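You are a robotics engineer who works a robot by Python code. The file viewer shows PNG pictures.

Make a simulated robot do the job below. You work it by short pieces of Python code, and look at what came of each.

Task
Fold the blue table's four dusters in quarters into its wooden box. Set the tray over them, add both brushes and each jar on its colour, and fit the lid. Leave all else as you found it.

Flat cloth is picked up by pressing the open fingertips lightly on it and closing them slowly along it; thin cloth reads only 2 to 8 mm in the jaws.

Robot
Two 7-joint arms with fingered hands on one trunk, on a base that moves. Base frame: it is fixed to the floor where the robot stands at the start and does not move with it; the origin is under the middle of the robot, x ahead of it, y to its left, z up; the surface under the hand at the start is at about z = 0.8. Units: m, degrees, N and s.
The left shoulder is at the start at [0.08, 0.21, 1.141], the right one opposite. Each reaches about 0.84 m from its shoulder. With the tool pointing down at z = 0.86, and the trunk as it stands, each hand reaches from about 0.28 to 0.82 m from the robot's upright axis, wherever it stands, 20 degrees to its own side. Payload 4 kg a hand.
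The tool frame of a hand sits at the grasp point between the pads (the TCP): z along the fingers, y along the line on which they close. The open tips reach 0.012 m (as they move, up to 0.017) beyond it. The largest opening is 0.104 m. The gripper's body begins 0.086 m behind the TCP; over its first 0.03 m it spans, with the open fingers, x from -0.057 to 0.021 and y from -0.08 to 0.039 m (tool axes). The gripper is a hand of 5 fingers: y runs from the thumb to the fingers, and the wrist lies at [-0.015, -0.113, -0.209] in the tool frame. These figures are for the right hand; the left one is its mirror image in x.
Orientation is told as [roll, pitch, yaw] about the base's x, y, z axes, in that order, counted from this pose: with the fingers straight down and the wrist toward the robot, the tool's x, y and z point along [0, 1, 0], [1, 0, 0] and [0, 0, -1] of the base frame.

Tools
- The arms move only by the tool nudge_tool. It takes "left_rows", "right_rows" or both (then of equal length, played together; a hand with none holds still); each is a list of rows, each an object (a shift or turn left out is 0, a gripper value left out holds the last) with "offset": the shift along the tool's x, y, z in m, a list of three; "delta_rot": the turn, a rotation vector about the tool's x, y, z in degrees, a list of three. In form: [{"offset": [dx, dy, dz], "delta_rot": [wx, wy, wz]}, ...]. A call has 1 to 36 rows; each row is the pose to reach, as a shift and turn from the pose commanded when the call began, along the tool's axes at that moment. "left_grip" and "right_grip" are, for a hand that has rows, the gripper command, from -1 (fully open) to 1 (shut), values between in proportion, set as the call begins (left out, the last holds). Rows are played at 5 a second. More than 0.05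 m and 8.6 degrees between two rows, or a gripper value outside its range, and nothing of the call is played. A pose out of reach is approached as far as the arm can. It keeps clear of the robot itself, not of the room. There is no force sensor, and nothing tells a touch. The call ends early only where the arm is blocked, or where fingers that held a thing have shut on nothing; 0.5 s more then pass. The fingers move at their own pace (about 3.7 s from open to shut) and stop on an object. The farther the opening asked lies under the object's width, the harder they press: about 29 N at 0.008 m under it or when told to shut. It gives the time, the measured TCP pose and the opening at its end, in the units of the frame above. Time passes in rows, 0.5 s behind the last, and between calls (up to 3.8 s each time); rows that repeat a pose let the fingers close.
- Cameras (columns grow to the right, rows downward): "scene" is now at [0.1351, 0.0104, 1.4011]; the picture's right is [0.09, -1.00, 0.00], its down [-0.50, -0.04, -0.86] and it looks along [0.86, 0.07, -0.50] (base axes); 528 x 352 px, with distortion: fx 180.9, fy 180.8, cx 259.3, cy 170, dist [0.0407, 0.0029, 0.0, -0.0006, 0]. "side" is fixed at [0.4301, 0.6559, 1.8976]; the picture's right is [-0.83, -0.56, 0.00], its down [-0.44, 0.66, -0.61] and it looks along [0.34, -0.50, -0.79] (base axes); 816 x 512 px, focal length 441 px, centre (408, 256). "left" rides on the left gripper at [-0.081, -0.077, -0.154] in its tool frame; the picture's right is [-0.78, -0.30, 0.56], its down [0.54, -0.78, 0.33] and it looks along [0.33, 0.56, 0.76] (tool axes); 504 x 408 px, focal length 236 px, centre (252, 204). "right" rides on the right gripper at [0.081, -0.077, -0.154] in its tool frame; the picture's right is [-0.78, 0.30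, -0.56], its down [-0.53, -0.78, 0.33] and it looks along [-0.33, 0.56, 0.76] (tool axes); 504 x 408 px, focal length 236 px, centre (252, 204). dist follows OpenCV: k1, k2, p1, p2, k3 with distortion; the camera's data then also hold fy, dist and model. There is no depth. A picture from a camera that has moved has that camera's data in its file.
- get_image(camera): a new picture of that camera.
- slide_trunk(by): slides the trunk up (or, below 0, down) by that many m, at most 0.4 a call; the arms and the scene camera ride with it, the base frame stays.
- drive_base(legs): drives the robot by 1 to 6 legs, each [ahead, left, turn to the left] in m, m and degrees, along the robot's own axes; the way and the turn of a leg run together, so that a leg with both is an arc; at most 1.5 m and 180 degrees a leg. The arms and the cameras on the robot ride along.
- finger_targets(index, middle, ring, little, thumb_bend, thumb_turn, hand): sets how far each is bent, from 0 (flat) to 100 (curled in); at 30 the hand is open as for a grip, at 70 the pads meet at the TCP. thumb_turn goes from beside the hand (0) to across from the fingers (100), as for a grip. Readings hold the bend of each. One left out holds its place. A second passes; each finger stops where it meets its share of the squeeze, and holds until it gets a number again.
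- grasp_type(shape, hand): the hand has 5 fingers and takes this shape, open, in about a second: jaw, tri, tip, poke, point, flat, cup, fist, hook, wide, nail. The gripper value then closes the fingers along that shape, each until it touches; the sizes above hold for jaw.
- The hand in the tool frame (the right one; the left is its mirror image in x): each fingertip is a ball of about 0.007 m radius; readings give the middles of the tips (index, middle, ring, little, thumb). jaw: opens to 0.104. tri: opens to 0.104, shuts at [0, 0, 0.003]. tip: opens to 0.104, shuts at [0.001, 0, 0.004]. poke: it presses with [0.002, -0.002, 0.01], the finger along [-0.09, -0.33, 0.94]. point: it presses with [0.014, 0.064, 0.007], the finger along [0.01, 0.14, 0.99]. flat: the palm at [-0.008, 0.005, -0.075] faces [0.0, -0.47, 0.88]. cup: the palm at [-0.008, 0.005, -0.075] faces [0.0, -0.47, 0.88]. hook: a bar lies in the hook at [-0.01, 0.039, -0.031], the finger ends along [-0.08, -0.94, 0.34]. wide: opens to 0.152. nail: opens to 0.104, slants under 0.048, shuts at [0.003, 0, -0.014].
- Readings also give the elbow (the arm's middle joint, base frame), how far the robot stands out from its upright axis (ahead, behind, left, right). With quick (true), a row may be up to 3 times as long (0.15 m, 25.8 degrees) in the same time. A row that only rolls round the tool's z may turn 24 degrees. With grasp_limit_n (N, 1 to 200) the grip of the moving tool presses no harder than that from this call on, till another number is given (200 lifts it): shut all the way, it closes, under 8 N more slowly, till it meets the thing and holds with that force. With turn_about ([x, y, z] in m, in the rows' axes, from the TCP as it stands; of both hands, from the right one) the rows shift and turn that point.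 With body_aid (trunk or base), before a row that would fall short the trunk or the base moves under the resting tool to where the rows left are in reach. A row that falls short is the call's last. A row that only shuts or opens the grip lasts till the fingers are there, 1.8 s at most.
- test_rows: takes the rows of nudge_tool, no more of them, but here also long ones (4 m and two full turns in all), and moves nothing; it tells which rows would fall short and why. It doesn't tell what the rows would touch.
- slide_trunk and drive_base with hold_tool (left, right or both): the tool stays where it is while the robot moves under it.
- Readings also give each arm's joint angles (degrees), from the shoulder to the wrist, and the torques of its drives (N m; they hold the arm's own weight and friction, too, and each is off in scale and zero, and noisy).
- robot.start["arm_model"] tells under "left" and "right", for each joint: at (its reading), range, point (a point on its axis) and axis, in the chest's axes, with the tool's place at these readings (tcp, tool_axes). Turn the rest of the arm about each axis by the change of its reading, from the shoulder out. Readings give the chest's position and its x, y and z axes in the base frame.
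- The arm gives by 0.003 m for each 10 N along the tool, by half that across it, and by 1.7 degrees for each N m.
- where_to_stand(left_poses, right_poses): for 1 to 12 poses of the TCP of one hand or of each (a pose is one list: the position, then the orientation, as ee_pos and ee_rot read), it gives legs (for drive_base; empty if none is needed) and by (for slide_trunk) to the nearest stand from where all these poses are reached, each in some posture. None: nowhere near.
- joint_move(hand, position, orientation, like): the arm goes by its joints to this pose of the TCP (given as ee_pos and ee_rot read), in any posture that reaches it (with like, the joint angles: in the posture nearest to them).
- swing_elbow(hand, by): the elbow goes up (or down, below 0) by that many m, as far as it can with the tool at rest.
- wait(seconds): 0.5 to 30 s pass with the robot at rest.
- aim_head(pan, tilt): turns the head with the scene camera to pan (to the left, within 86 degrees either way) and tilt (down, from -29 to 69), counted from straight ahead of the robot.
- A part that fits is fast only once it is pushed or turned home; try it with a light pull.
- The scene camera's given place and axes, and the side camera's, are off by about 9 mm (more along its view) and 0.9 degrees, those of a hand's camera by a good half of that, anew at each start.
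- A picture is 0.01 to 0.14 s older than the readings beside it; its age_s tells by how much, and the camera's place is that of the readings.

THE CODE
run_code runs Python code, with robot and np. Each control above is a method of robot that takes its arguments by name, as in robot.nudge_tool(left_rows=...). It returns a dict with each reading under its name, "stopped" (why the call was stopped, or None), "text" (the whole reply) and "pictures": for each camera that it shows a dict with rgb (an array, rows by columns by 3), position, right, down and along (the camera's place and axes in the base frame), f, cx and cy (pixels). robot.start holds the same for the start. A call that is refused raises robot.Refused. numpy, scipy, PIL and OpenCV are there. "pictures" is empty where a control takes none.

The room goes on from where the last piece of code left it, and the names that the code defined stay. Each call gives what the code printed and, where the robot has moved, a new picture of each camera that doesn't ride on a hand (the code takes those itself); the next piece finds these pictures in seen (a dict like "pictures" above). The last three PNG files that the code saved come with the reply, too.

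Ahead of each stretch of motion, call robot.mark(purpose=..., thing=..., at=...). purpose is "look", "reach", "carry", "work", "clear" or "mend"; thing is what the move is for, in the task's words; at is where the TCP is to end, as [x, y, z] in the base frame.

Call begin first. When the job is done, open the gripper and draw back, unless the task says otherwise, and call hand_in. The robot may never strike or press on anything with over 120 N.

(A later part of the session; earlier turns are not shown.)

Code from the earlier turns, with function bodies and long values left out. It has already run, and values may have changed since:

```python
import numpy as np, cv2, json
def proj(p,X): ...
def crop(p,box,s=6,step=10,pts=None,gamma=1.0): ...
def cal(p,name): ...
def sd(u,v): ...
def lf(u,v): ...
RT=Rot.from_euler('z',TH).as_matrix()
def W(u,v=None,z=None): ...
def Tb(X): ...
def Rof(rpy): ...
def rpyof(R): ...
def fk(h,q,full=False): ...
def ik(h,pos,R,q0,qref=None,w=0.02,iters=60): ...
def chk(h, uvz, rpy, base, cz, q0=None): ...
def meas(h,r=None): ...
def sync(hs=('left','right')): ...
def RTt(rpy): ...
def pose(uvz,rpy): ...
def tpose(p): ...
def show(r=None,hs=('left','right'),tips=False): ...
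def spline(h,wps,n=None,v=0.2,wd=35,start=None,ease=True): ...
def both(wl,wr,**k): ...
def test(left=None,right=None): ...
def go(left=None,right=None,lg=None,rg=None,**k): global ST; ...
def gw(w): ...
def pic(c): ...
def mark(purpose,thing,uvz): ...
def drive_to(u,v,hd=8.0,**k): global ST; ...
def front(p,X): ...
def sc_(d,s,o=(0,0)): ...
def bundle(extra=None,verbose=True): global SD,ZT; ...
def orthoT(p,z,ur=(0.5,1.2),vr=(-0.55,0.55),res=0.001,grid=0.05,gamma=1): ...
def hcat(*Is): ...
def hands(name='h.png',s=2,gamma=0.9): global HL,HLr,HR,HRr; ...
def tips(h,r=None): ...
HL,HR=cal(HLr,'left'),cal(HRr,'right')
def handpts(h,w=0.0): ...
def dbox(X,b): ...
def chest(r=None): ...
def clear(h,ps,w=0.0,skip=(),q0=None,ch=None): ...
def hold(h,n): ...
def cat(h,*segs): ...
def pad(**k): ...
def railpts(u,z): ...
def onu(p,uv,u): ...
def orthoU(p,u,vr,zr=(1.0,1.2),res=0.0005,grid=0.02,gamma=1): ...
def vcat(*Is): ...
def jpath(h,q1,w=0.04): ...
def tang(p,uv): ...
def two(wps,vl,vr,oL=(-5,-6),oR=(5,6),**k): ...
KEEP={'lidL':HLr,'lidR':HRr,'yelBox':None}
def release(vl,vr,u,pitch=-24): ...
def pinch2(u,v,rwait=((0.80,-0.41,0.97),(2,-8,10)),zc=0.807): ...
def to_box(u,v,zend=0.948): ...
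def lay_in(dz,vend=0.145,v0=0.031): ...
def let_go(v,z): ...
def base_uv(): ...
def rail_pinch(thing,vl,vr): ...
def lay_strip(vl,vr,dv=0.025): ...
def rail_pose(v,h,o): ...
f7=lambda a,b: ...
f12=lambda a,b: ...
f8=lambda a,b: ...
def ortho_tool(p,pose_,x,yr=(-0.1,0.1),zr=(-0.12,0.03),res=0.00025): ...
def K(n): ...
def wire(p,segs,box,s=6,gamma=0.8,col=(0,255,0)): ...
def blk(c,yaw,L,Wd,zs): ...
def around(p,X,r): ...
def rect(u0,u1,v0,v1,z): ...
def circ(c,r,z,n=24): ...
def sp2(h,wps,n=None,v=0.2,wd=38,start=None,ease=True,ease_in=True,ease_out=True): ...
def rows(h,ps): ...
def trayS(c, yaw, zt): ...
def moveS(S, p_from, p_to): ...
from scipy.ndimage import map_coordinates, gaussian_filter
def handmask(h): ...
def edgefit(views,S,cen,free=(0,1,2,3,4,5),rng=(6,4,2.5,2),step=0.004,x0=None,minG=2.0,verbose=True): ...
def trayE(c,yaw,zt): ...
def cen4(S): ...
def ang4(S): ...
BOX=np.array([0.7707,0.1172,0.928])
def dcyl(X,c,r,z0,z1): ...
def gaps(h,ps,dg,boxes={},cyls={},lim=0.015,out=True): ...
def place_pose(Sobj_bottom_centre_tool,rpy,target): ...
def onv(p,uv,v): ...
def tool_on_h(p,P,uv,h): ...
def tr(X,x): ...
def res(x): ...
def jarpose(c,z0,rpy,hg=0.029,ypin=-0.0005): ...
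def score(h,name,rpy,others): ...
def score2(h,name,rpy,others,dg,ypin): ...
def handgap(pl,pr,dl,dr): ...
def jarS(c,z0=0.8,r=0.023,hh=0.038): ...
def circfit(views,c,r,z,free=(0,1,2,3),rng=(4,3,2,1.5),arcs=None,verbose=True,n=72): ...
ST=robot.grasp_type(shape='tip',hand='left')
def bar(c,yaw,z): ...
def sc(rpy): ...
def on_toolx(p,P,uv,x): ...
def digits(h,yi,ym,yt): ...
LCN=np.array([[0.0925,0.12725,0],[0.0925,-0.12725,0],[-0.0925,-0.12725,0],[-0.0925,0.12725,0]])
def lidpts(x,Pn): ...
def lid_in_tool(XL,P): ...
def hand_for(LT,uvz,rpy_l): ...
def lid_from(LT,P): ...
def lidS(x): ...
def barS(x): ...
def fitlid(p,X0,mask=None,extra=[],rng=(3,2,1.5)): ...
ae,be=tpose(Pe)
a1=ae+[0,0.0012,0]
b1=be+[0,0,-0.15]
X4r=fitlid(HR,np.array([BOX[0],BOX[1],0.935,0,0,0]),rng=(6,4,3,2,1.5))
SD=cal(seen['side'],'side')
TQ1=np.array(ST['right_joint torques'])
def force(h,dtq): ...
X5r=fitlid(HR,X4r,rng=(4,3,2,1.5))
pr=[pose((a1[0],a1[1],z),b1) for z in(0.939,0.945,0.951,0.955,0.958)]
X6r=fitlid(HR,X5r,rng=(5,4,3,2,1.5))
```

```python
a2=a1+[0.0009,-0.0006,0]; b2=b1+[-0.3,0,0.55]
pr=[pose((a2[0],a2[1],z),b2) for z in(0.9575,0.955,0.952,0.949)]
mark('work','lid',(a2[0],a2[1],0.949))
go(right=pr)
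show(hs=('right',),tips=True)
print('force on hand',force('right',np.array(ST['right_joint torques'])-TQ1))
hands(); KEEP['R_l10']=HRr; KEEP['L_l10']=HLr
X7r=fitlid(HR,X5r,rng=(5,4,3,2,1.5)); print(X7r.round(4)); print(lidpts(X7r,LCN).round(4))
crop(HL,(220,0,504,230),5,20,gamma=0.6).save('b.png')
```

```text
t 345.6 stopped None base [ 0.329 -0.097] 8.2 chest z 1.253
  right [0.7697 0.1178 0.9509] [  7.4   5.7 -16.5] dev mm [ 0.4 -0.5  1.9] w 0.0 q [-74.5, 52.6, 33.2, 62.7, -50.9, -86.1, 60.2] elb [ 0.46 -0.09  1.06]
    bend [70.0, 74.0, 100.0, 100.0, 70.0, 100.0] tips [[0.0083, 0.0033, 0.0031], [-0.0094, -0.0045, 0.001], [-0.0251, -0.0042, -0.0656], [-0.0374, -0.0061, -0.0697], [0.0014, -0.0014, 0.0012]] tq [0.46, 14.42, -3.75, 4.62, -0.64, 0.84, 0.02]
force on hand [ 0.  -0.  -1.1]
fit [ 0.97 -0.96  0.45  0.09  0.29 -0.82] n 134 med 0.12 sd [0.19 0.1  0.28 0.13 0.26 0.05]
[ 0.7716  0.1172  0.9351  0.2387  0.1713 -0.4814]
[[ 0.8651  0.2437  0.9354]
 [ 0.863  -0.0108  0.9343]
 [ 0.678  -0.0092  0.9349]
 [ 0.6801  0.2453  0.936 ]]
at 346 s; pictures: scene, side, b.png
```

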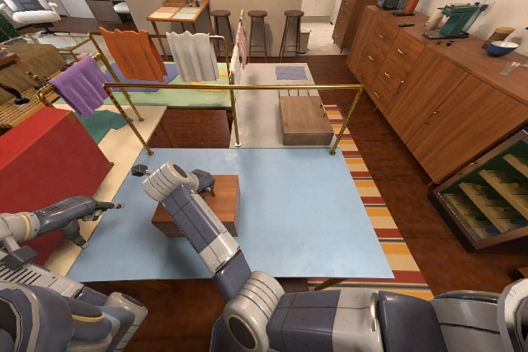

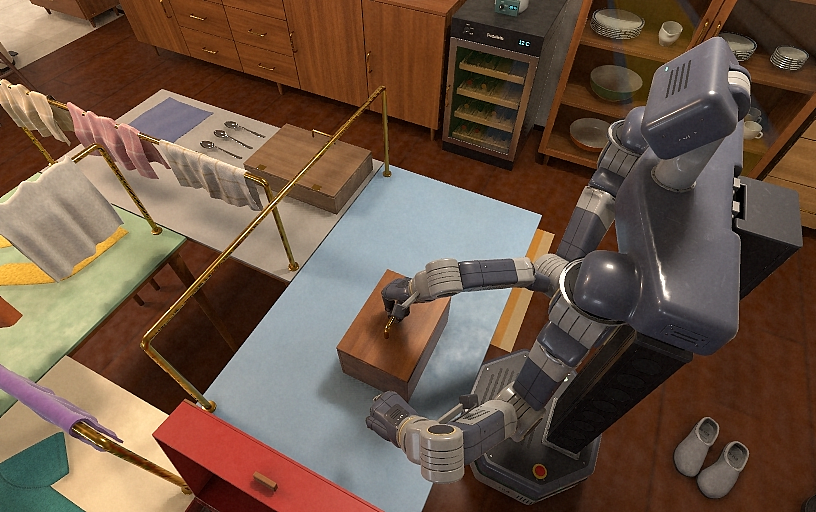

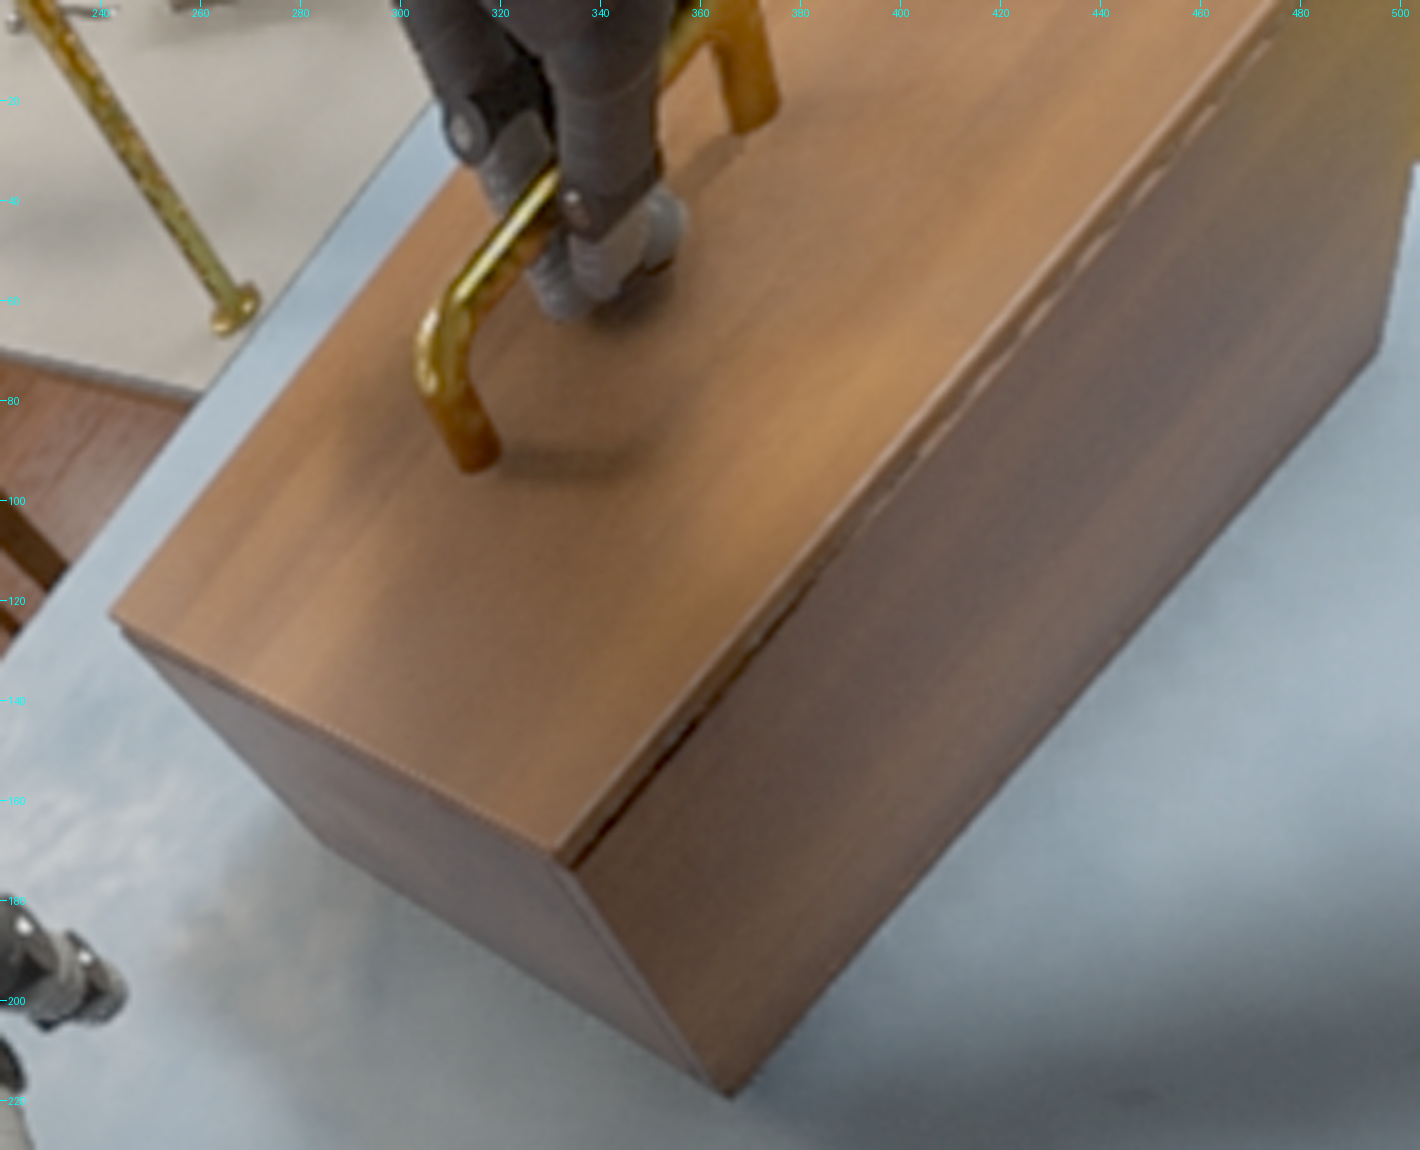

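```python
show(tips=True)
print(a2,b2)
hands()
crop(HL,(220,0,504,230),4,20,gamma=0.6).save('b.png')
from PIL import Image
Image.fromarray(HR['rgb']).resize((1008,816)).save('a.png')
```

```text
t 345.6 stopped None base [ 0.329 -0.097] 8.2 chest z 1.253
  left [0.6602 0.3448 0.9791] [ -0.1  -5.  -21.9] dev mm [ 0.2 -0.2 -0.9] w 0.0959 q [70.1, 24.5, -5.7, 105.5, 50.7, -115.5, -58.0] elb [0.44 0.21 0.97]
    bend [31.0, 93.0, 95.0, 96.0, 35.0, 97.0] tips [[-0.0001, 0.057, 0.0032], [0.0096, -0.0045, -0.048], [0.0245, -0.0074, -0.0551], [0.0357, -0.0084, -0.0623], [0.0003, -0.0593, 0.001]] tq [1.81, 9.05, 0.86, 4.78, 0.68, 0.64, 0.05]
  right [0.7697 0.1178 0.9509] [  7.4   5.7 -16.5] dev mm [ 0.4 -0.5  1.9] w 0.0 q [-74.5, 52.6, 33.2, 62.7, -50.9, -86.1, 60.2] elb [ 0.46 -0.09  1.06]
    bend [70.0, 74.0, 100.0, 100.0, 70.0, 100.0] tips [[0.0083, 0.0033, 0.0031], [-0.0094, -0.0045, 0.001], [-0.0251, -0.0042, -0.0656], [-0.0374, -0.0061, -0.0697], [0.0014, -0.0014, 0.0012]] tq [0.46, 14.42, -3.75, 4.62, -0.64, 0.84, 0.02]
[0.76924933 0.11828903 0.96789893] [  7.30165165   5.75879544 -16.25387164]
at 348 s; pictures: b.png, a.png
```

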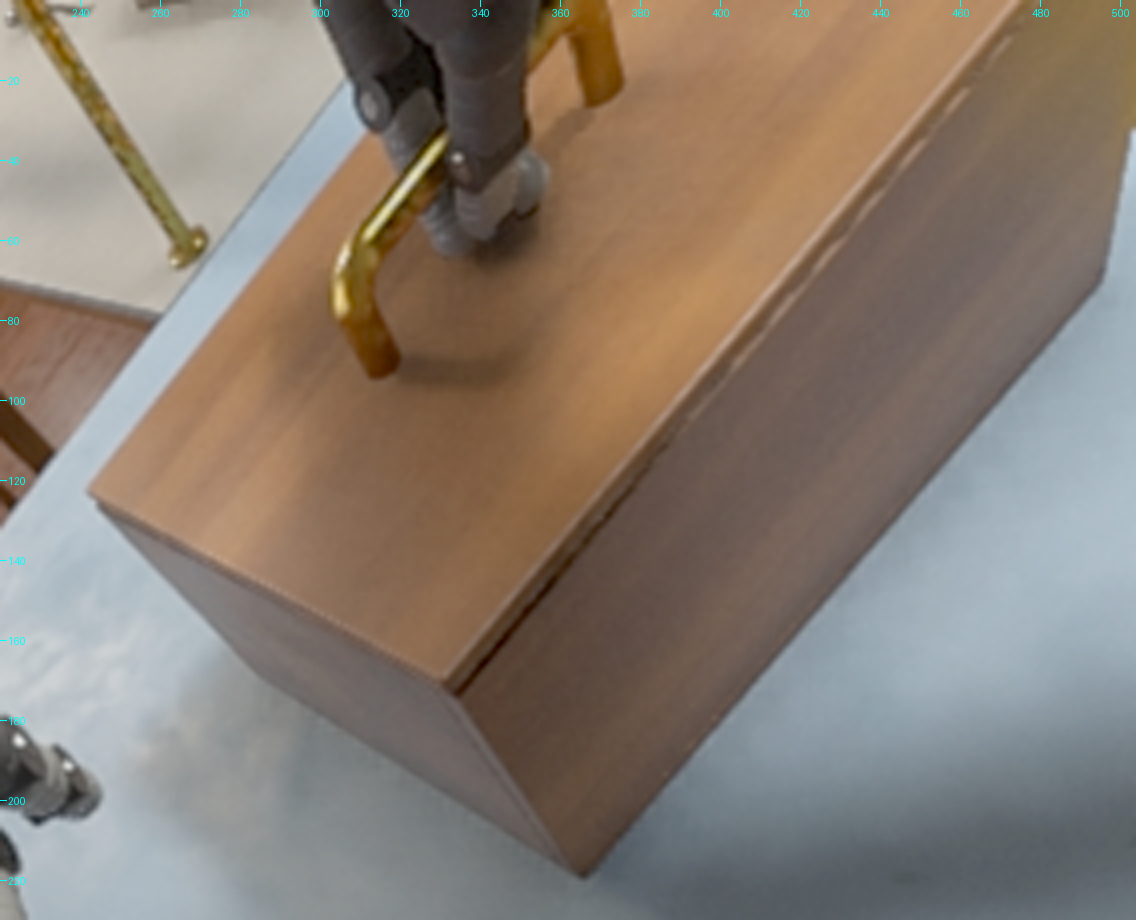

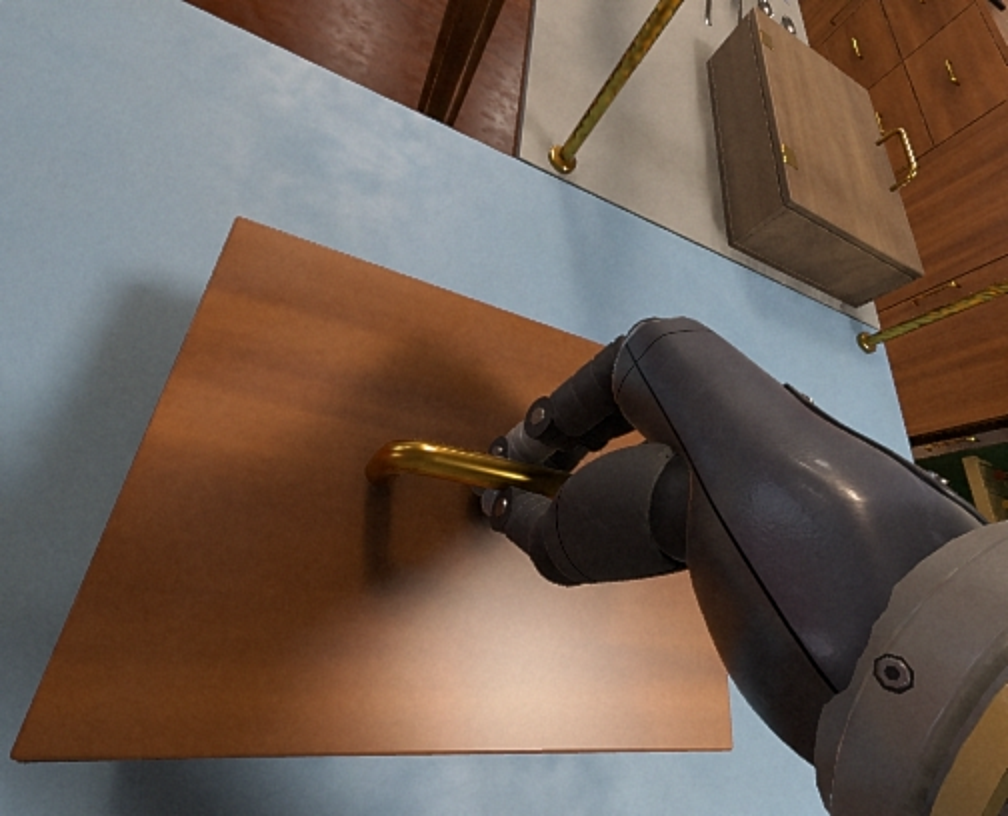

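```python
mark('work','lid',[a2[0]-0.0005,a2[1],0.949])
bb=np.array(b2)+[0,0,0.4]
R=sp2('right',[([a2[0]-0.0005,a2[1],0.932],bb)],n=6)
r=go(right=R)
show(('right',),tips=True)
print(force('right',np.array(ST['right_joint torques'])-TQ1))
hands()
X8r=fitlid(HR,X7r); print(X5r.round(4)); print(X7r.round(4)); print(X8r.round(4))
crop(HL,(220,0,504,230),4,20,gamma=0.6).save('b.png')
```

```text
Traceback (most recent call last):
  File "code146", line 5, in <module>
    show(('right',),tips=True)
    ~~~~^^^^^^^^^^^^^^^^^^^^^^
  File "code8", line 18, in show
    print('t',r['t'],'stopped',r['stopped'],'base',np.round(Tb([*r['robot x, y, heading'][:2],0])[:2],3),r['robot x, y, heading'][2],'chest z',r['chest position'][2])
              ~^^^^^
TypeError: tuple indices must be integers or slices, not str
at 349 s; pictures: scene, side
```

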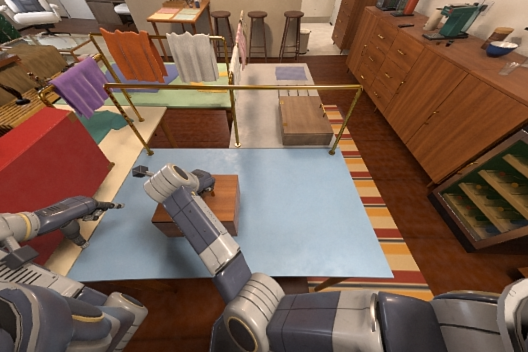

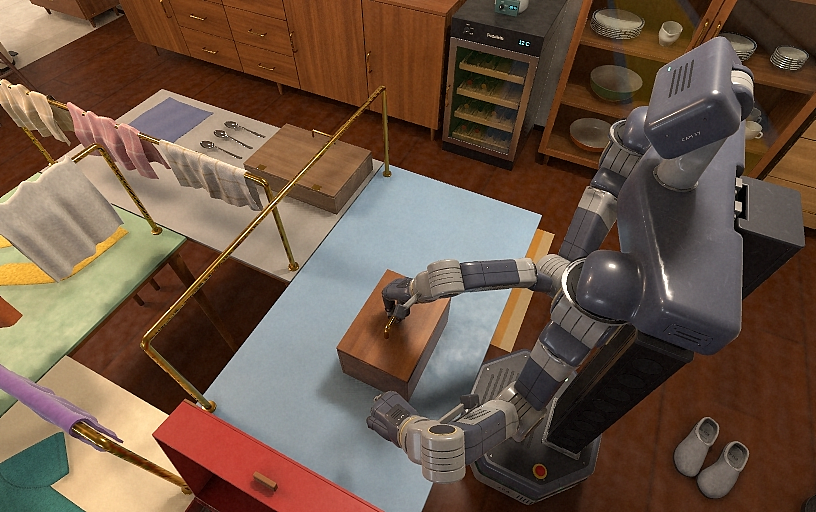

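```python
show(hs=('right',),tips=True)
print(force('right',np.array(ST['right_joint torques'])-TQ1))
hands()
X8r=fitlid(HR,X7r); print(X5r.round(4)); print(X7r.round(4)); print(X8r.round(4))
crop(HL,(220,0,504,230),4,20,gamma=0.6).save('b.png')
```

```text
t 349.3 stopped None base [ 0.329 -0.097] 8.2 chest z 1.2531
  right [0.7709 0.1169 0.9495] [  7.9   4.6 -16.2] dev mm [ 2.1 -1.4 17.5] w 0.0 q [-75.1, 52.3, 34.4, 62.6, -52.0, -84.3, 60.1] elb [ 0.46 -0.09  1.06]
    bend [70.0, 74.0, 100.0, 100.0, 71.0, 100.0] tips [[0.0109, 0.0008, 0.0042], [-0.0094, -0.0045, 0.001], [-0.0251, -0.0042, -0.0656], [-0.0374, -0.0061, -0.0697], [0.001, -0.0036, 0.001]] tq [-0.91, 0.65, 1.56, -4.2, 1.54, -1.47, -0.21]
[ 1.7 -1.3 26.6]
fit [ 0.07  0.23 -0.02  0.08  0.07  0.02] n 135 med 0.13 sd [0.18 0.1  0.3  0.14 0.25 0.05]
[ 0.7706  0.1182  0.9347  0.1526 -0.1201  0.3351]
[ 0.7716  0.1172  0.9351  0.2387  0.1713 -0.4814]
[ 0.7716  0.1175  0.9351  0.3142  0.2467 -0.457 ]
at 351 s; pictures: b.png
```

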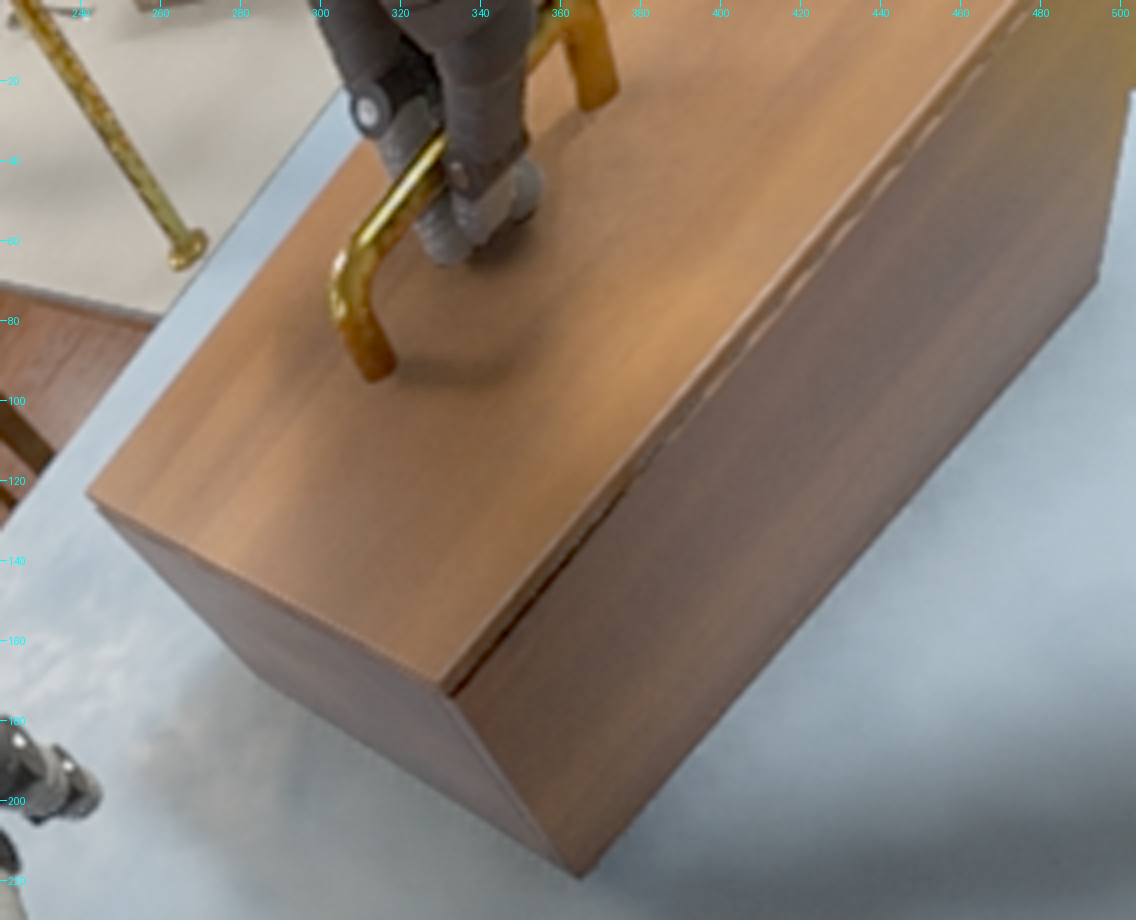

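```python
ims=[crop(KEEP[k],(300,100,420,200),6,20,gamma=0.55) for k in ('L_l6','L_l7','L_l8','L_l9','L_l10')]+[crop(HL,(300,100,420,200),6,20,gamma=0.55)]
W_,H_=ims[0].size
I=Image.new('RGB',(3*W_,2*H_))
for i,m in enumerate(ims): I.paste(m,((i%3)*W_,(i//3)*H_))
I.save('c.png')
```

```text
at 351 s; pictures: none, as the robot has not moved
```

View c.png

```text
The path c.png is not an absolute path, it should start with `/`. Maybe you meant /c.png?
```

```python
import os
I.resize((1620,900)).save('a.png'); print(os.getcwd())
```

```text
/workdir/runs/start0
at 351 s; pictures: a.png
```

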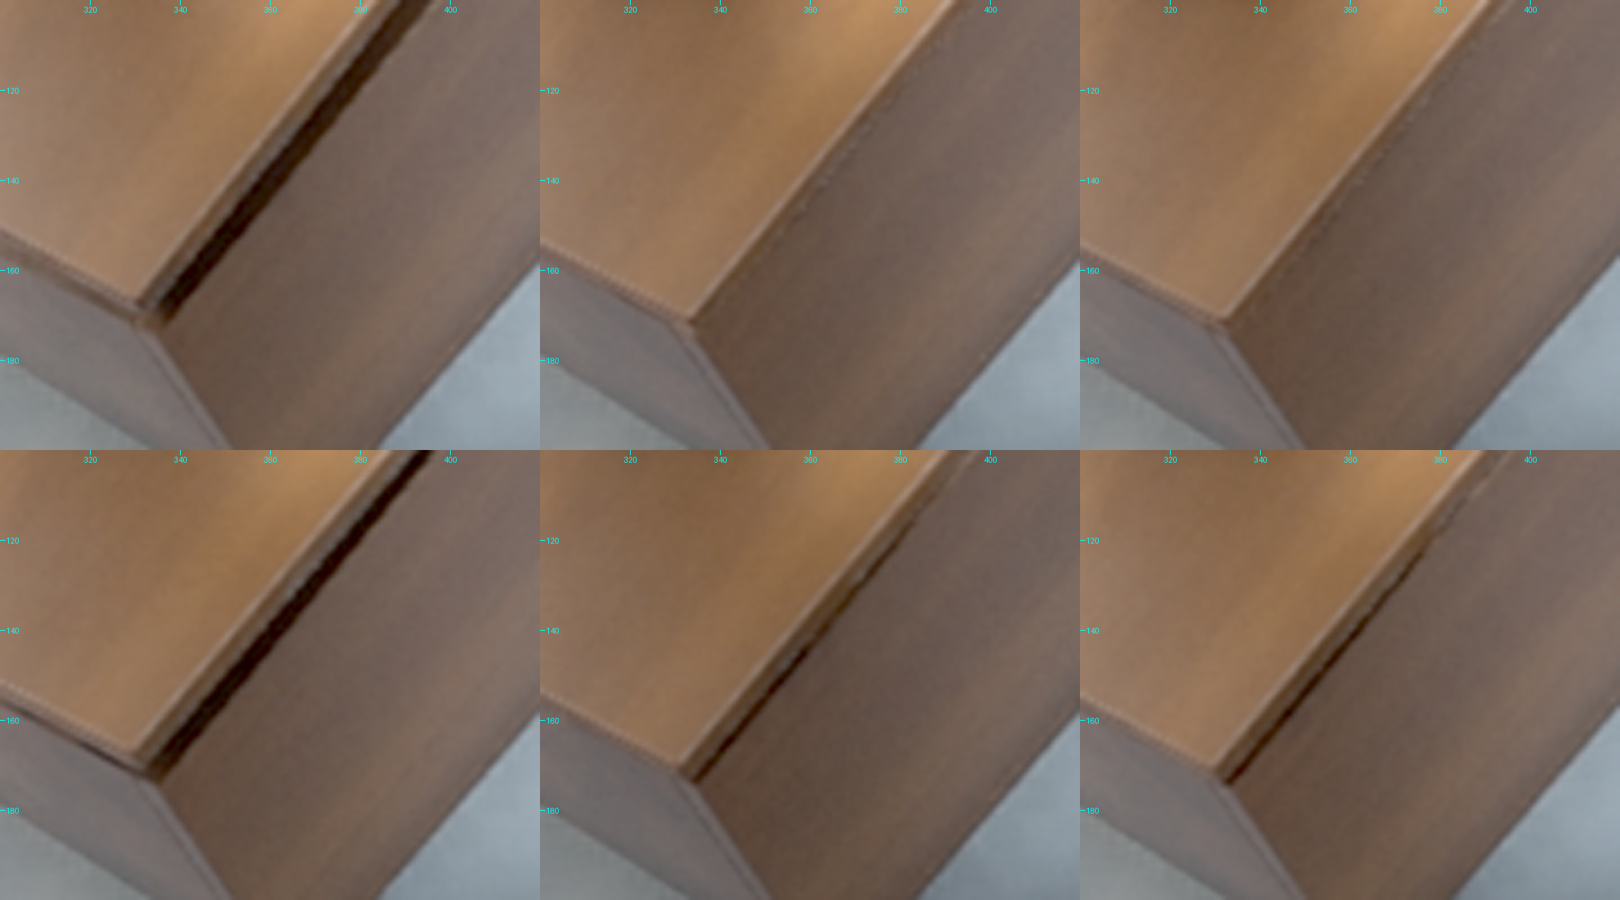

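```python
def edgeobs(p,S,idx,mask=None,R_=3,step=0.004,sign=None):
    im=gaussian_filter(p['rgb'].astype(float),(0.6,0.6,0)); out={}
    for i in idx:
        a,b=map(np.array,S[i]); L=np.linalg.norm(b-a); t=np.linspace(0.03,0.97,int(L/step))
        Pn=a+(b-a)*t[:,None]; uv=proj(p,W(Pn)); d=proj(p,W(Pn+(b-a)/L*0.001))-uv; d/=np.linalg.norm(d,axis=1)[:,None]; nr=np.c_[-d[:,1],d[:,0]]
        H_,W_=im.shape[:2]; ok=(uv[:,0]>R_+3)&(uv[:,0]<W_-R_-3)&(uv[:,1]>R_+3)&(uv[:,1]<H_-R_-3)
        ts=np.arange(-R_-0.5,R_+0.51,0.125)
        Q=uv[:,None,:]+nr[:,None,:]*ts[None,:,None]-0.5
        v=np.stack([map_coordinates(im[...,c],[Q[...,1],Q[...,0]],order=3,mode='nearest') for c in range(3)],-1)
        out[i]=(t[ok],ts,v[ok])
    return out
S5=lidS(X5r)
import matplotlib; matplotlib.use('Agg'); import matplotlib.pyplot as plt
fig,ax=plt.subplots(3,3,figsize=(16,11))
for name,p in (('flush',KEEP['L_l8']),('now',HL)):
    o=edgeobs(p,S5,[0,2,3],R_=8)
    for r_,i in enumerate([0,2,3]):
        t,ts,v=o[i]
        parts=np.array_split(np.arange(len(t)),6)
        for c_,k in enumerate((0,2,5)):
            ax[r_,c_].plot(ts,v[parts[k]].mean(0)[:,0],label=name+' R'); ax[r_,c_].set_title(f'edge{i} t={t[parts[k]].mean():.2f}'); ax[r_,c_].grid(True)
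ax[0,0].legend(); plt.tight_layout(); plt.savefig('a.png',dpi=80)
for nm,P0 in (('FL',lidpts(X5r,LCN)[0]),('NL',lidpts(X5r,LCN)[3]),('Nmid',lidpts(X5r,LCN)[2:4].mean(0))):
    u0=proj(HL,W(P0[None]))[0]; print(nm,u0.round(1),[ (proj(HL,W((P0+d)[None]))[0]-u0).round(2) for d in np.eye(3)*0.001])
```

```text
Traceback (most recent call last):
  File "code151", line 13, in <module>
    import matplotlib; matplotlib.use('Agg'); import matplotlib.pyplot as plt
    ^^^^^^^^^^^^^^^^^
ModuleNotFoundError: No module named 'matplotlib'
at 351 s; pictures: none, as the robot has not moved
```

```python
S5=lidS(X5r)
np.set_printoptions(linewidth=220)
O={name:edgeobs(p,S5,[0,2,3],R_=8) for name,p in (('flush',KEEP['L_l8']),('now  ',HL))}
for i in (0,2,3):
    for k in (0,2,5):
        for name in O:
            t,ts,v=O[name][i]; parts=np.array_split(np.arange(len(t)),6)
            pr=v[parts[k]].mean(0)[:,0]
            print(i,round(t[parts[k]].mean(),2),name,pr[20:-20:4].round().astype(int))
print(ts[20:-20:4])
for nm,P0 in (('FL',lidpts(X5r,LCN)[0]),('NL',lidpts(X5r,LCN)[3]),('Nmid',lidpts(X5r,LCN)[2:4].mean(0))):
    u0=proj(HL,W(P0[None]))[0]; print(nm,u0.round(1),[ (proj(HL,W((P0+d)[None]))[0]-u0).round(2) for d in np.eye(3)*0.001])
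print(HL['position'],KEEP['L_l8']['position'])
```

```text
0 0.09 flush [155 154 154 153 153 152 152 152 153 153 154 155 156 158 161 161 158 150 142 138 139 141 143 143 143]
0 0.09 now   [151 151 151 152 153 155 157 160 161 157 150 143 140 140 142 144 144 144 143 143 143 142 142 141 141]
0 0.36 flush [140 141 142 143 143 144 144 144 144 144 144 145 147 150 153 154 150 143 137 134 135 138 139 139 139]
0 0.36 now   [143 144 144 144 144 145 147 150 152 152 147 140 134 132 134 136 137 137 137 136 135 134 133 132 130]
0 0.72 flush [23 21 20 20 21 21 21 22 22 21 21 20 19 18 16 15 14 13 13 13 13 13 15 18 21]
0 0.77 now   [17 16 15 15 15 15 15 14 14 14 14 13 13 12 12 12 13 14 16 18 20 21 23 23 24]
2 0.36 flush [ 78  82  87  92  94  92  87  83  82  85  93 106 123 139 151 155 153 148 146 146 147 148 148 149 149]
2 0.31 now   [ 77  78  81  85  89  91  89  85  81  80  81  88  99 114 131 146 153 153 149 145 144 145 146 147 147]
2 0.6 flush [ 69  71  75  79  81  79  75  72  72  77  87 104 124 142 152 153 149 146 146 147 149 150 151 152 152]
2 0.55 now   [ 68  69  71  76  83  90  92  88  80  73  69  69  73  82  98 118 137 150 153 150 147 145 146 148 149]
2 0.92 flush [44 43 43 43 44 45 46 47 47 49 54 64 76 87 92 92 92 91 92 92 93 93 93 93 93]
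2 0.92 now   [43 43 42 41 39 35 28 22 19 21 26 31 36 38 39 42 49 60 73 84 90 91 90 90 91]
3 0.1 flush [ 61  65  69  75  82  91  97 100 100  99  99  99  99  99  99  99  99  98  98  98  98  97  97  97  97]
3 0.1 now   [60 60 60 60 60 60 61 61 63 66 70 76 83 90 96 99 99 98 98 98 98 98 98 98 98]
3 0.44 flush [ 83  82  82  86  94 106 121 133 140 142 142 141 141 141 142 142 141 141 141 141 141 141 141 140 140]
3 0.44 now   [ 83  83  83  82  82  83  83  82  81  80  81  84  89  99 113 127 135 137 136 136 135 135 136 136 136]
3 0.91 flush [154 148 141 132 123 117 118 126 135 143 147 148 148 148 148 148 149 149 149 149 149 149 149 149 149]
3 0.91 now   [154 154 154 154 154 151 146 139 130 120 111 105 102 101 104 113 125 135 142 144 144 144 144 143 143]
[-6.  -5.5 -5.  -4.5 -4.  -3.5 -3.  -2.5 -2.  -1.5 -1.  -0.5  0.   0.5  1.   1.5  2.   2.5  3.   3.5  4.   4.5  5.   5.5  6. ]
FL [240.8 125.1] [array([-0.31, -0.17]), array([-0.41,  0.52]), array([-0.4 , -0.41])]
NL [332.4 172.3] [array([-0.76, -0.4 ]), array([-0.66,  0.8 ]), array([-0.35, -0.5 ])]
Nmid [419.9  66.3] [array([-1.07, -0.08]), array([-0.72,  0.87]), array([-0.08, -0.86])]
[0.49283196 0.37237734 1.13298195] [0.4962 0.3761 1.1261]
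at 351 s; pictures: none, as the robot has not moved
```

```python
PF=cal(KEEP['L_l8'],'left'); print(PF['position'],HL['position'])
Cb=lidpts(np.array([0.7707,0.1172,0.80,0,0,0]),LCN)
Sx=S5+[(Cb[2],Cb[3]),(Cb[3],Cb[0])]
O={name:edgeobs(p,Sx,[0,2,3,4,5],R_=8) for name,p in (('flush',PF),('now  ',HL))}
for i in (0,2,3,4,5):
    for k in (0,2,5):
        for name in O:
            t,ts,v=O[name][i]; parts=np.array_split(np.arange(len(t)),6)
            pr=v[parts[k]].mean(0)[:,0 if i<4 else 2]
            print(i,round(t[parts[k]].mean(),2),name,pr[20:-20:4].round().astype(int))
print(ts[20:-20:4])
```

```text
[0.4929323  0.3723781  1.13268272] [0.49283196 0.37237734 1.13298195]
0 0.09 flush [153 153 153 154 154 155 156 158 160 162 161 156 148 141 139 141 143 144 145 144 144 144 144 143 143]
0 0.09 now   [151 151 151 152 153 155 157 160 161 157 150 143 140 140 142 144 144 144 143 143 143 142 142 141 141]
0 0.36 flush [146 146 146 146 146 146 147 149 152 155 154 149 141 135 134 136 138 139 139 138 137 137 136 135 134]
0 0.36 now   [143 144 144 144 144 145 147 150 152 152 147 140 134 132 134 136 137 137 137 136 135 134 133 132 130]
0 0.77 flush [18 18 17 17 17 16 16 16 15 15 14 13 12 12 12 13 14 16 18 20 22 23 24 24 24]
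0 0.77 now   [17 16 15 15 15 15 15 14 14 14 14 13 13 12 12 12 13 14 16 18 20 21 23 23 24]
2 0.31 flush [ 78  79  82  86  91  93  92  88  85  83  85  91 103 119 136 149 155 154 150 147 147 147 148 149 149]
2 0.31 now   [ 77  78  81  85  89  91  89  85  81  80  81  88  99 114 131 146 153 153 149 145 144 145 146 147 147]
2 0.55 flush [ 69  69  71  75  80  84  84  80  75  73  75  83  98 117 136 150 155 152 148 146 147 149 150 151 152]
2 0.55 now   [ 68  69  71  76  83  90  92  88  80  73  69  69  73  82  98 118 137 150 153 150 147 145 146 148 149]
2 0.92 flush [45 44 44 43 43 43 44 46 46 46 47 49 56 67 79 88 92 93 92 92 92 93 93 93 93]
2 0.92 now   [43 43 42 41 39 35 28 22 19 21 26 31 36 38 39 42 49 60 73 84 90 91 90 90 91]
3 0.1 flush [ 60  60  60  61  61  61  60  59  59  61  65  69  75  83  91  97 100 100  99  99  99  99  99  99  99]
3 0.1 now   [60 60 60 60 60 60 61 61 63 66 70 76 83 90 96 99 99 98 98 98 98 98 98 98 98]
3 0.44 flush [ 85  85  85  84  84  84  84  83  82  81  83  87  97 111 125 136 139 139 138 138 138 138 138 138 138]
3 0.44 now   [ 83  83  83  82  82  83  83  82  81  80  81  84  89  99 113 127 135 137 136 136 135 135 136 136 136]
3 0.91 flush [155 156 156 156 155 152 147 140 132 122 112 106 106 115 127 137 143 145 145 145 145 144 144 144 144]
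3 0.91 now   [154 154 154 154 154 151 146 139 130 120 111 105 102 101 104 113 125 135 142 144 144 144 144 143 143]
4 0.11 flush [142 141 140 139 138 137 137 135 131 121 104  84  66  55  51  52  53  54  55  57  58  59  60  60  61]
4 0.11 now   [141 140 139 138 137 137 136 135 130 120 103  82  64  54  51  51  53  54  55  56  57  58  59  59  60]
4 0.44 flush [136 135 134 134 133 133 133 132 129 120 104  83  63  51  45  45  45  46  46  47  48  49  50  50  51]
4 0.44 now   [135 134 133 132 132 131 131 131 127 118 102  81  62  49  45  45  45  45  46  46  47  48  49  50  50]
4 0.9 flush [73 73 72 72 72 72 71 70 68 62 54 43 34 27 25 24 24 24 24 25 25 26 26 27 27]
4 0.9 now   [71 70 70 69 69 69 68 67 65 60 51 41 32 25 23 22 23 23 24 24 25 25 25 26 26]
5 0.1 flush [68 68 67 66 66 66 65 64 62 58 52 45 41 39 38 38 38 37 37 36 36 35 34 32 31]
5 0.1 now   [68 67 66 66 65 65 64 63 61 57 51 45 40 38 38 37 37 36 36 35 34 33 32 31 30]
5 0.44 flush [82 81 81 80 80 80 79 79 77 73 67 60 55 53 53 53 54 54 55 55 56 56 56 56 56]
5 0.44 now   [80 80 80 79 79 78 78 78 76 73 67 60 55 53 52 53 53 54 55 55 55 55 56 55 55]
5 0.91 flush [96 95 95 94 94 93 92 91 90 86 80 73 66 63 62 62 62 62 62 63 63 64 64 65 66]
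5 0.91 now   [95 94 94 94 93 93 92 92 90 87 81 73 66 63 61 61 61 61 61 62 62 63 63 64 65]
[-6.  -5.5 -5.  -4.5 -4.  -3.5 -3.  -2.5 -2.  -1.5 -1.  -0.5  0.   0.5  1.   1.5  2.   2.5  3.   3.5  4.   4.5  5.   5.5  6. ]
at 351 s; pictures: none, as the robot has not moved
```

```python
xy=[a2[0]-0.0005,a2[1]]
R1=sp2('right',[(xy+[0.950],bb)],n=3)
zs=[0.9505,0.951,0.952,0.9535,0.955,0.9565,0.958,0.961,0.967,0.977]
R2=[pose(xy+[z],bb) for z in zs]
R2+=sp2('right',[([xy[0]-0.002,xy[1]-0.003,1.005],bb),([0.75,0.05,1.035],[5,3,-12]),([0.68,-0.17,1.03],[0,0,0])],start=R2[-1],ease_in=False,v=0.16)
print(len(R2), test(right=R1+R2))
for p in R2[9:]: print(tpose(p)[0].round(3),end=' ')
```

```text
every row is in reach
right fingertips at the last pose, as now bent (base frame): [[0.697, -0.065, 1.026], [0.693, -0.084, 1.029], [0.697, -0.1, 1.096], [0.696, -0.112, 1.1], [0.694, -0.074, 1.029]]
22 {'stopped': None, 'text': 'every row is in reach\nright fingertips at the last pose, as now bent (base frame): [[0.697, -0.065, 1.026], [0.693, -0.084, 1.029], [0.697, -0.1, 1.096], [0.696, -0.112, 1.1], [0.694, -0.074, 1.029]]', 'every row is in reach': '', 'right fingertips at the last pose, as now bent (base frame)': [[0.697, -0.065, 1.026], [0.693, -0.084, 1.029], [0.697, -0.1, 1.096], [0.696, -0.112, 1.1], [0.694, -0.074, 1.029]], 'pictures': {}}
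[0.769 0.118 0.977] [0.767 0.115 1.006] [0.761 0.094 1.024] [0.753 0.061 1.034] [0.745 0.032 1.035] [0.737 0.004 1.035] [ 0.728 -0.024  1.035] [ 0.719 -0.053  1.034] [ 0.71  -0.082  1.034] [ 0.7   -0.111  1.033] [ 0.691 -0.138  1.032] [ 0.685 -0.157  1.031] [ 0.68 -0.17  1.03]
at 353 s; pictures: scene, side
```

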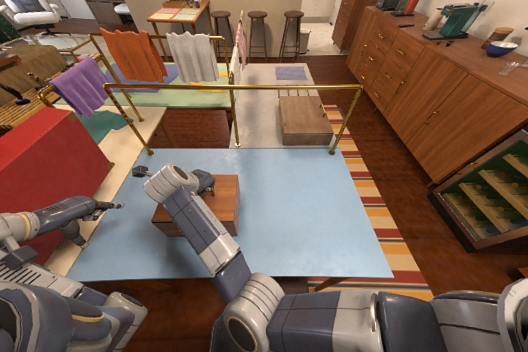

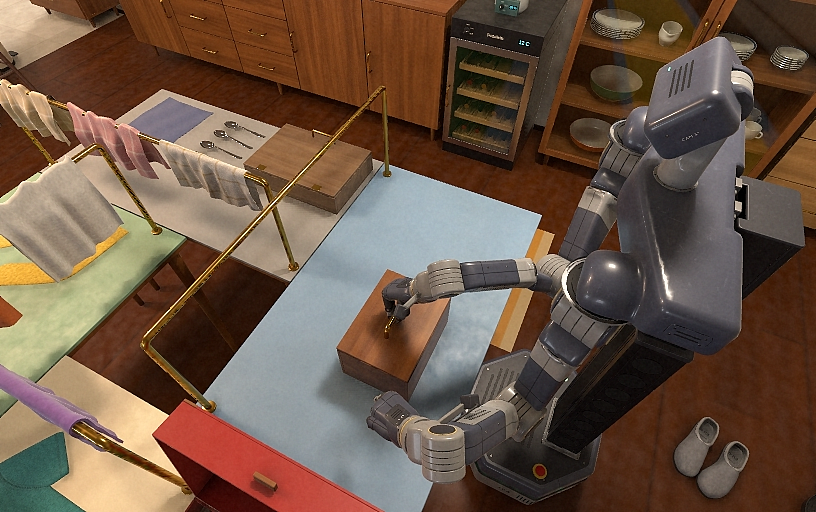

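```python
mark('clear','lid',[0.68,-0.17,1.03])
r=go(right=R1)
r=go(right=R2,rg=-1,grasp_limit_n=200)
show(tips=True)
hands()
crop(HL,(220,0,504,230),4,20,gamma=0.6).save('b.png')
O={name:edgeobs(p,Sx,[0,2,3,4],R_=8) for name,p in (('flush',PF),('now  ',HL))}
for i in (0,2,4):
    for k in (0,2,5):
        for name in O:
            t,ts,v=O[name][i]; parts=np.array_split(np.arange(len(t)),6)
            pr=v[parts[k]].mean(0)[:,0 if i<4 else 2]
            print(i,round(t[parts[k]].mean(),2),name,pr[20:-20:4].round().astype(int))
```

```text
t 364.2 stopped None base [ 0.329 -0.097] 8.2 chest z 1.2535
  left [0.6602 0.3449 0.9789] [ -0.1  -5.  -21.9] dev mm [ 0.2 -0.1 -1.1] w 0.0959 q [70.1, 24.5, -5.8, 105.1, 50.6, -115.3, -58.2] elb [0.44 0.21 0.97]
    bend [31.0, 93.0, 95.0, 96.0, 35.0, 97.0] tips [[-0.0001, 0.057, 0.0032], [0.0096, -0.0045, -0.048], [0.0245, -0.0074, -0.0551], [0.0357, -0.0084, -0.0623], [0.0003, -0.0593, 0.001]] tq [1.71, 9.55, 0.72, 4.75, 0.67, 0.61, 0.05]
  right [ 0.6792 -0.1711  1.0304] [-0.1 -0.1 -0.3] dev mm [-0.8 -1.1  0.4] w 0.0963 q [-75.4, 24.1, 40.9, 134.2, -37.8, -112.1, 5.4] elb [ 0.42 -0.2   0.97]
    bend [31.0, 30.0, 95.0, 96.0, 34.0, 97.0] tips [[0.0088, 0.0589, 0.003], [-0.0084, 0.0591, 0.0038], [-0.0253, -0.0076, -0.0551], [-0.0372, -0.0081, -0.0621], [0.0001, -0.0587, 0.0013]] tq [0.26, 6.27, -2.1, 2.07, -0.28, 0.77, -0.07]
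0 0.09 flush [153 153 153 154 154 155 156 158 160 162 161 156 148 141 139 141 143 144 145 144 144 144 144 143 143]
0 0.09 now   [151 151 151 151 152 153 155 158 160 159 153 146 140 139 140 143 144 144 143 142 142 142 142 141 141]
0 0.36 flush [146 146 146 146 146 146 147 149 152 155 154 149 141 135 134 136 138 139 139 138 137 137 136 135 134]
0 0.36 now   [143 143 143 143 144 144 146 148 151 153 150 143 136 133 133 136 138 138 138 137 136 136 135 134 133]
0 0.77 flush [18 18 17 17 17 16 16 16 15 15 14 13 12 12 12 13 14 16 18 20 22 23 24 24 24]
0 0.75 now   [144 144 144 144 143 143 144 146 149 151 151 147 139 133 130 132 135 137 138 139 140 141 141 141 141]
2 0.31 flush [ 78  79  82  86  91  93  92  88  85  83  85  91 103 119 136 149 155 154 150 147 147 147 148 149 149]
2 0.33 now   [ 74  75  77  80  83  85  83  81  79  81  87  99 116 136 153 162 164 161 159 158 159 161 162 162 163]
2 0.55 flush [ 69  69  71  75  80  84  84  80  75  73  75  83  98 117 136 150 155 152 148 146 147 149 150 151 152]
2 0.57 now   [ 65  66  68  72  79  87  89  85  78  71  70  75  87 104 126 147 160 163 159 155 154 155 157 158 158]
2 0.92 flush [45 44 44 43 43 43 44 46 46 46 47 49 56 67 79 88 92 93 92 92 92 93 93 93 93]
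2 0.92 now   [ 61  60  60  62  67  74  81  84  82  75  69  66  67  74  87 105 125 142 151 153 151 150 150 151 152]
4 0.11 flush [142 141 140 139 138 137 137 135 131 121 104  84  66  55  51  52  53  54  55  57  58  59  60  60  61]
4 0.11 now   [101 100  99  98  98  97  97  96  94  87  75  61  48  41  38  39  41  43  45  46  47  48  49  49  50]
4 0.44 flush [136 135 134 134 133 133 133 132 129 120 104  83  63  51  45  45  45  46  46  47  48  49  50  50  51]
4 0.44 now   [123 122 122 121 120 120 119 119 115 108  93  75  57  45  40  39  39  39  39  40  40  41  42  43  43]
4 0.9 flush [73 73 72 72 72 72 71 70 68 62 54 43 34 27 25 24 24 24 24 25 25 26 26 27 27]
4 0.9 now   [128 126 125 123 122 121 121 120 117 110  98  79  61  48  42  41  41  41  41  41  42  43  43  43  44]
at 364 s; pictures: scene, side, b.png
```

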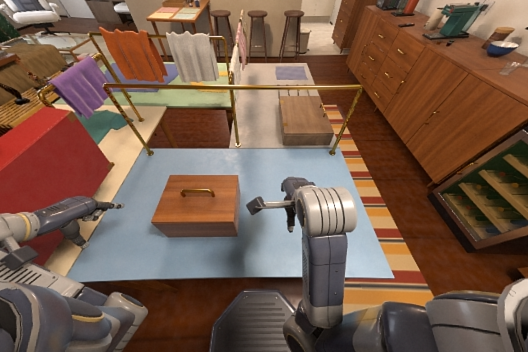

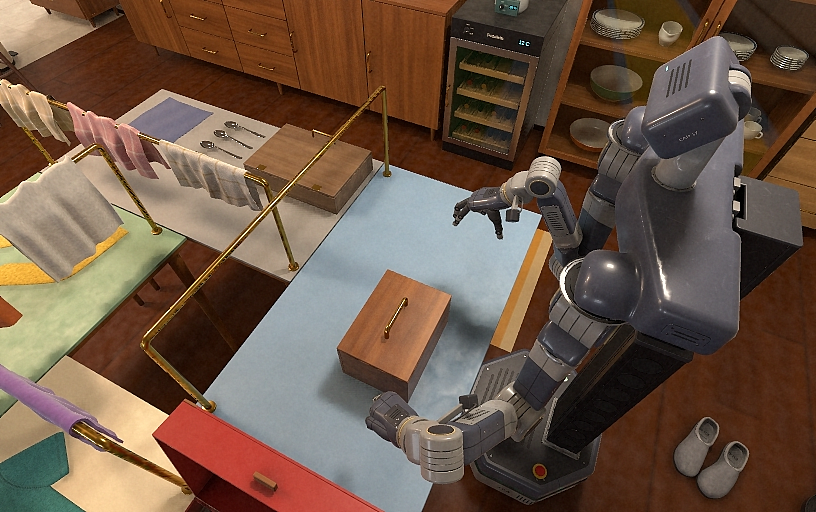

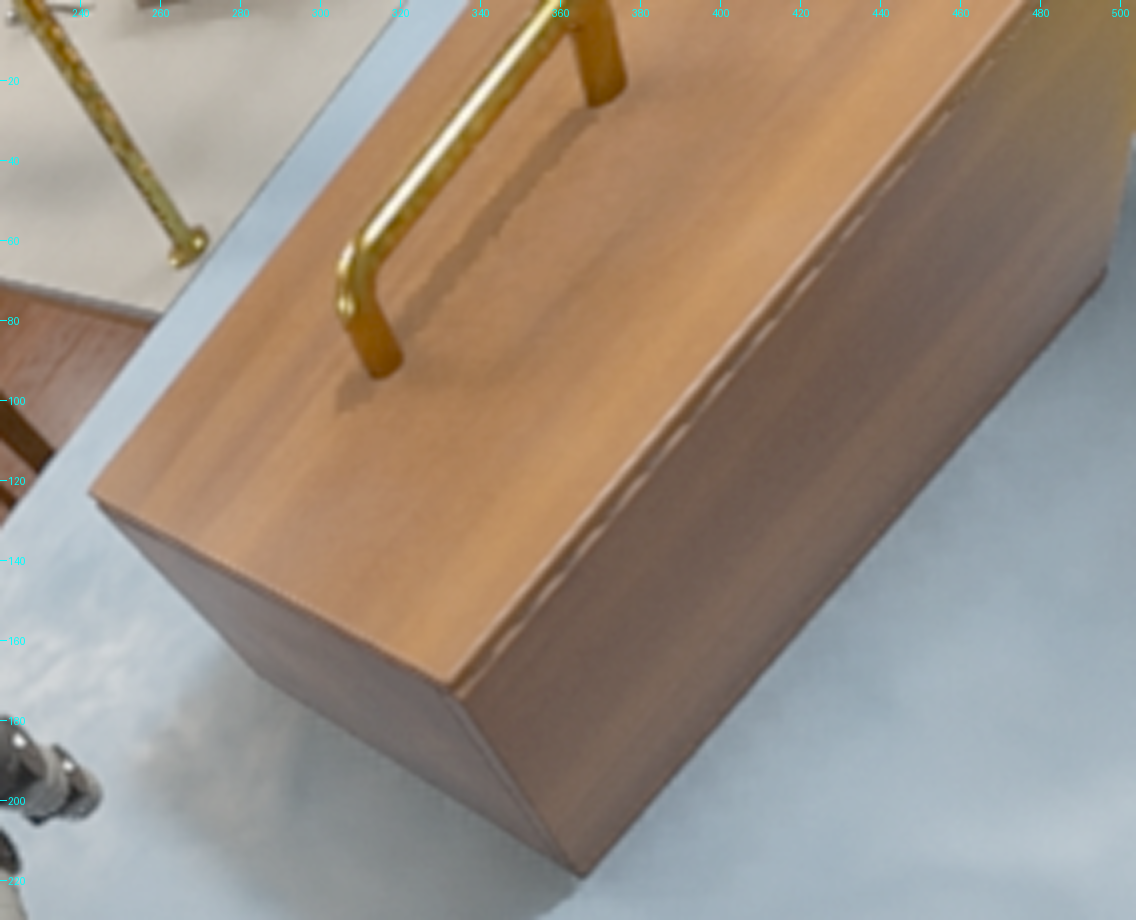

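```python
s0=robot.start['pictures']['side']['rgb']; s1=seen['side']['rgb']
a=cv2.GaussianBlur(s0.astype(np.float32),(0,0),1.2); b=cv2.GaussianBlur(s1.astype(np.float32),(0,0),1.2)
b*=np.median(a.reshape(-1,3)/np.maximum(b.reshape(-1,3),1),axis=0)
d=np.abs(a-b).max(2)
Image.fromarray(np.vstack([s0,s1])).resize((1224,1536)).save('a.png')
Image.fromarray(np.clip(d*5,0,255).astype(np.uint8)).resize((1224,768)).save('b.png')
crop(seen['side'],(310,250,480,410),6,20,gamma=0.8).save('c.png')
```

```text
at 364 s; pictures: a.png, b.png, c.png
```

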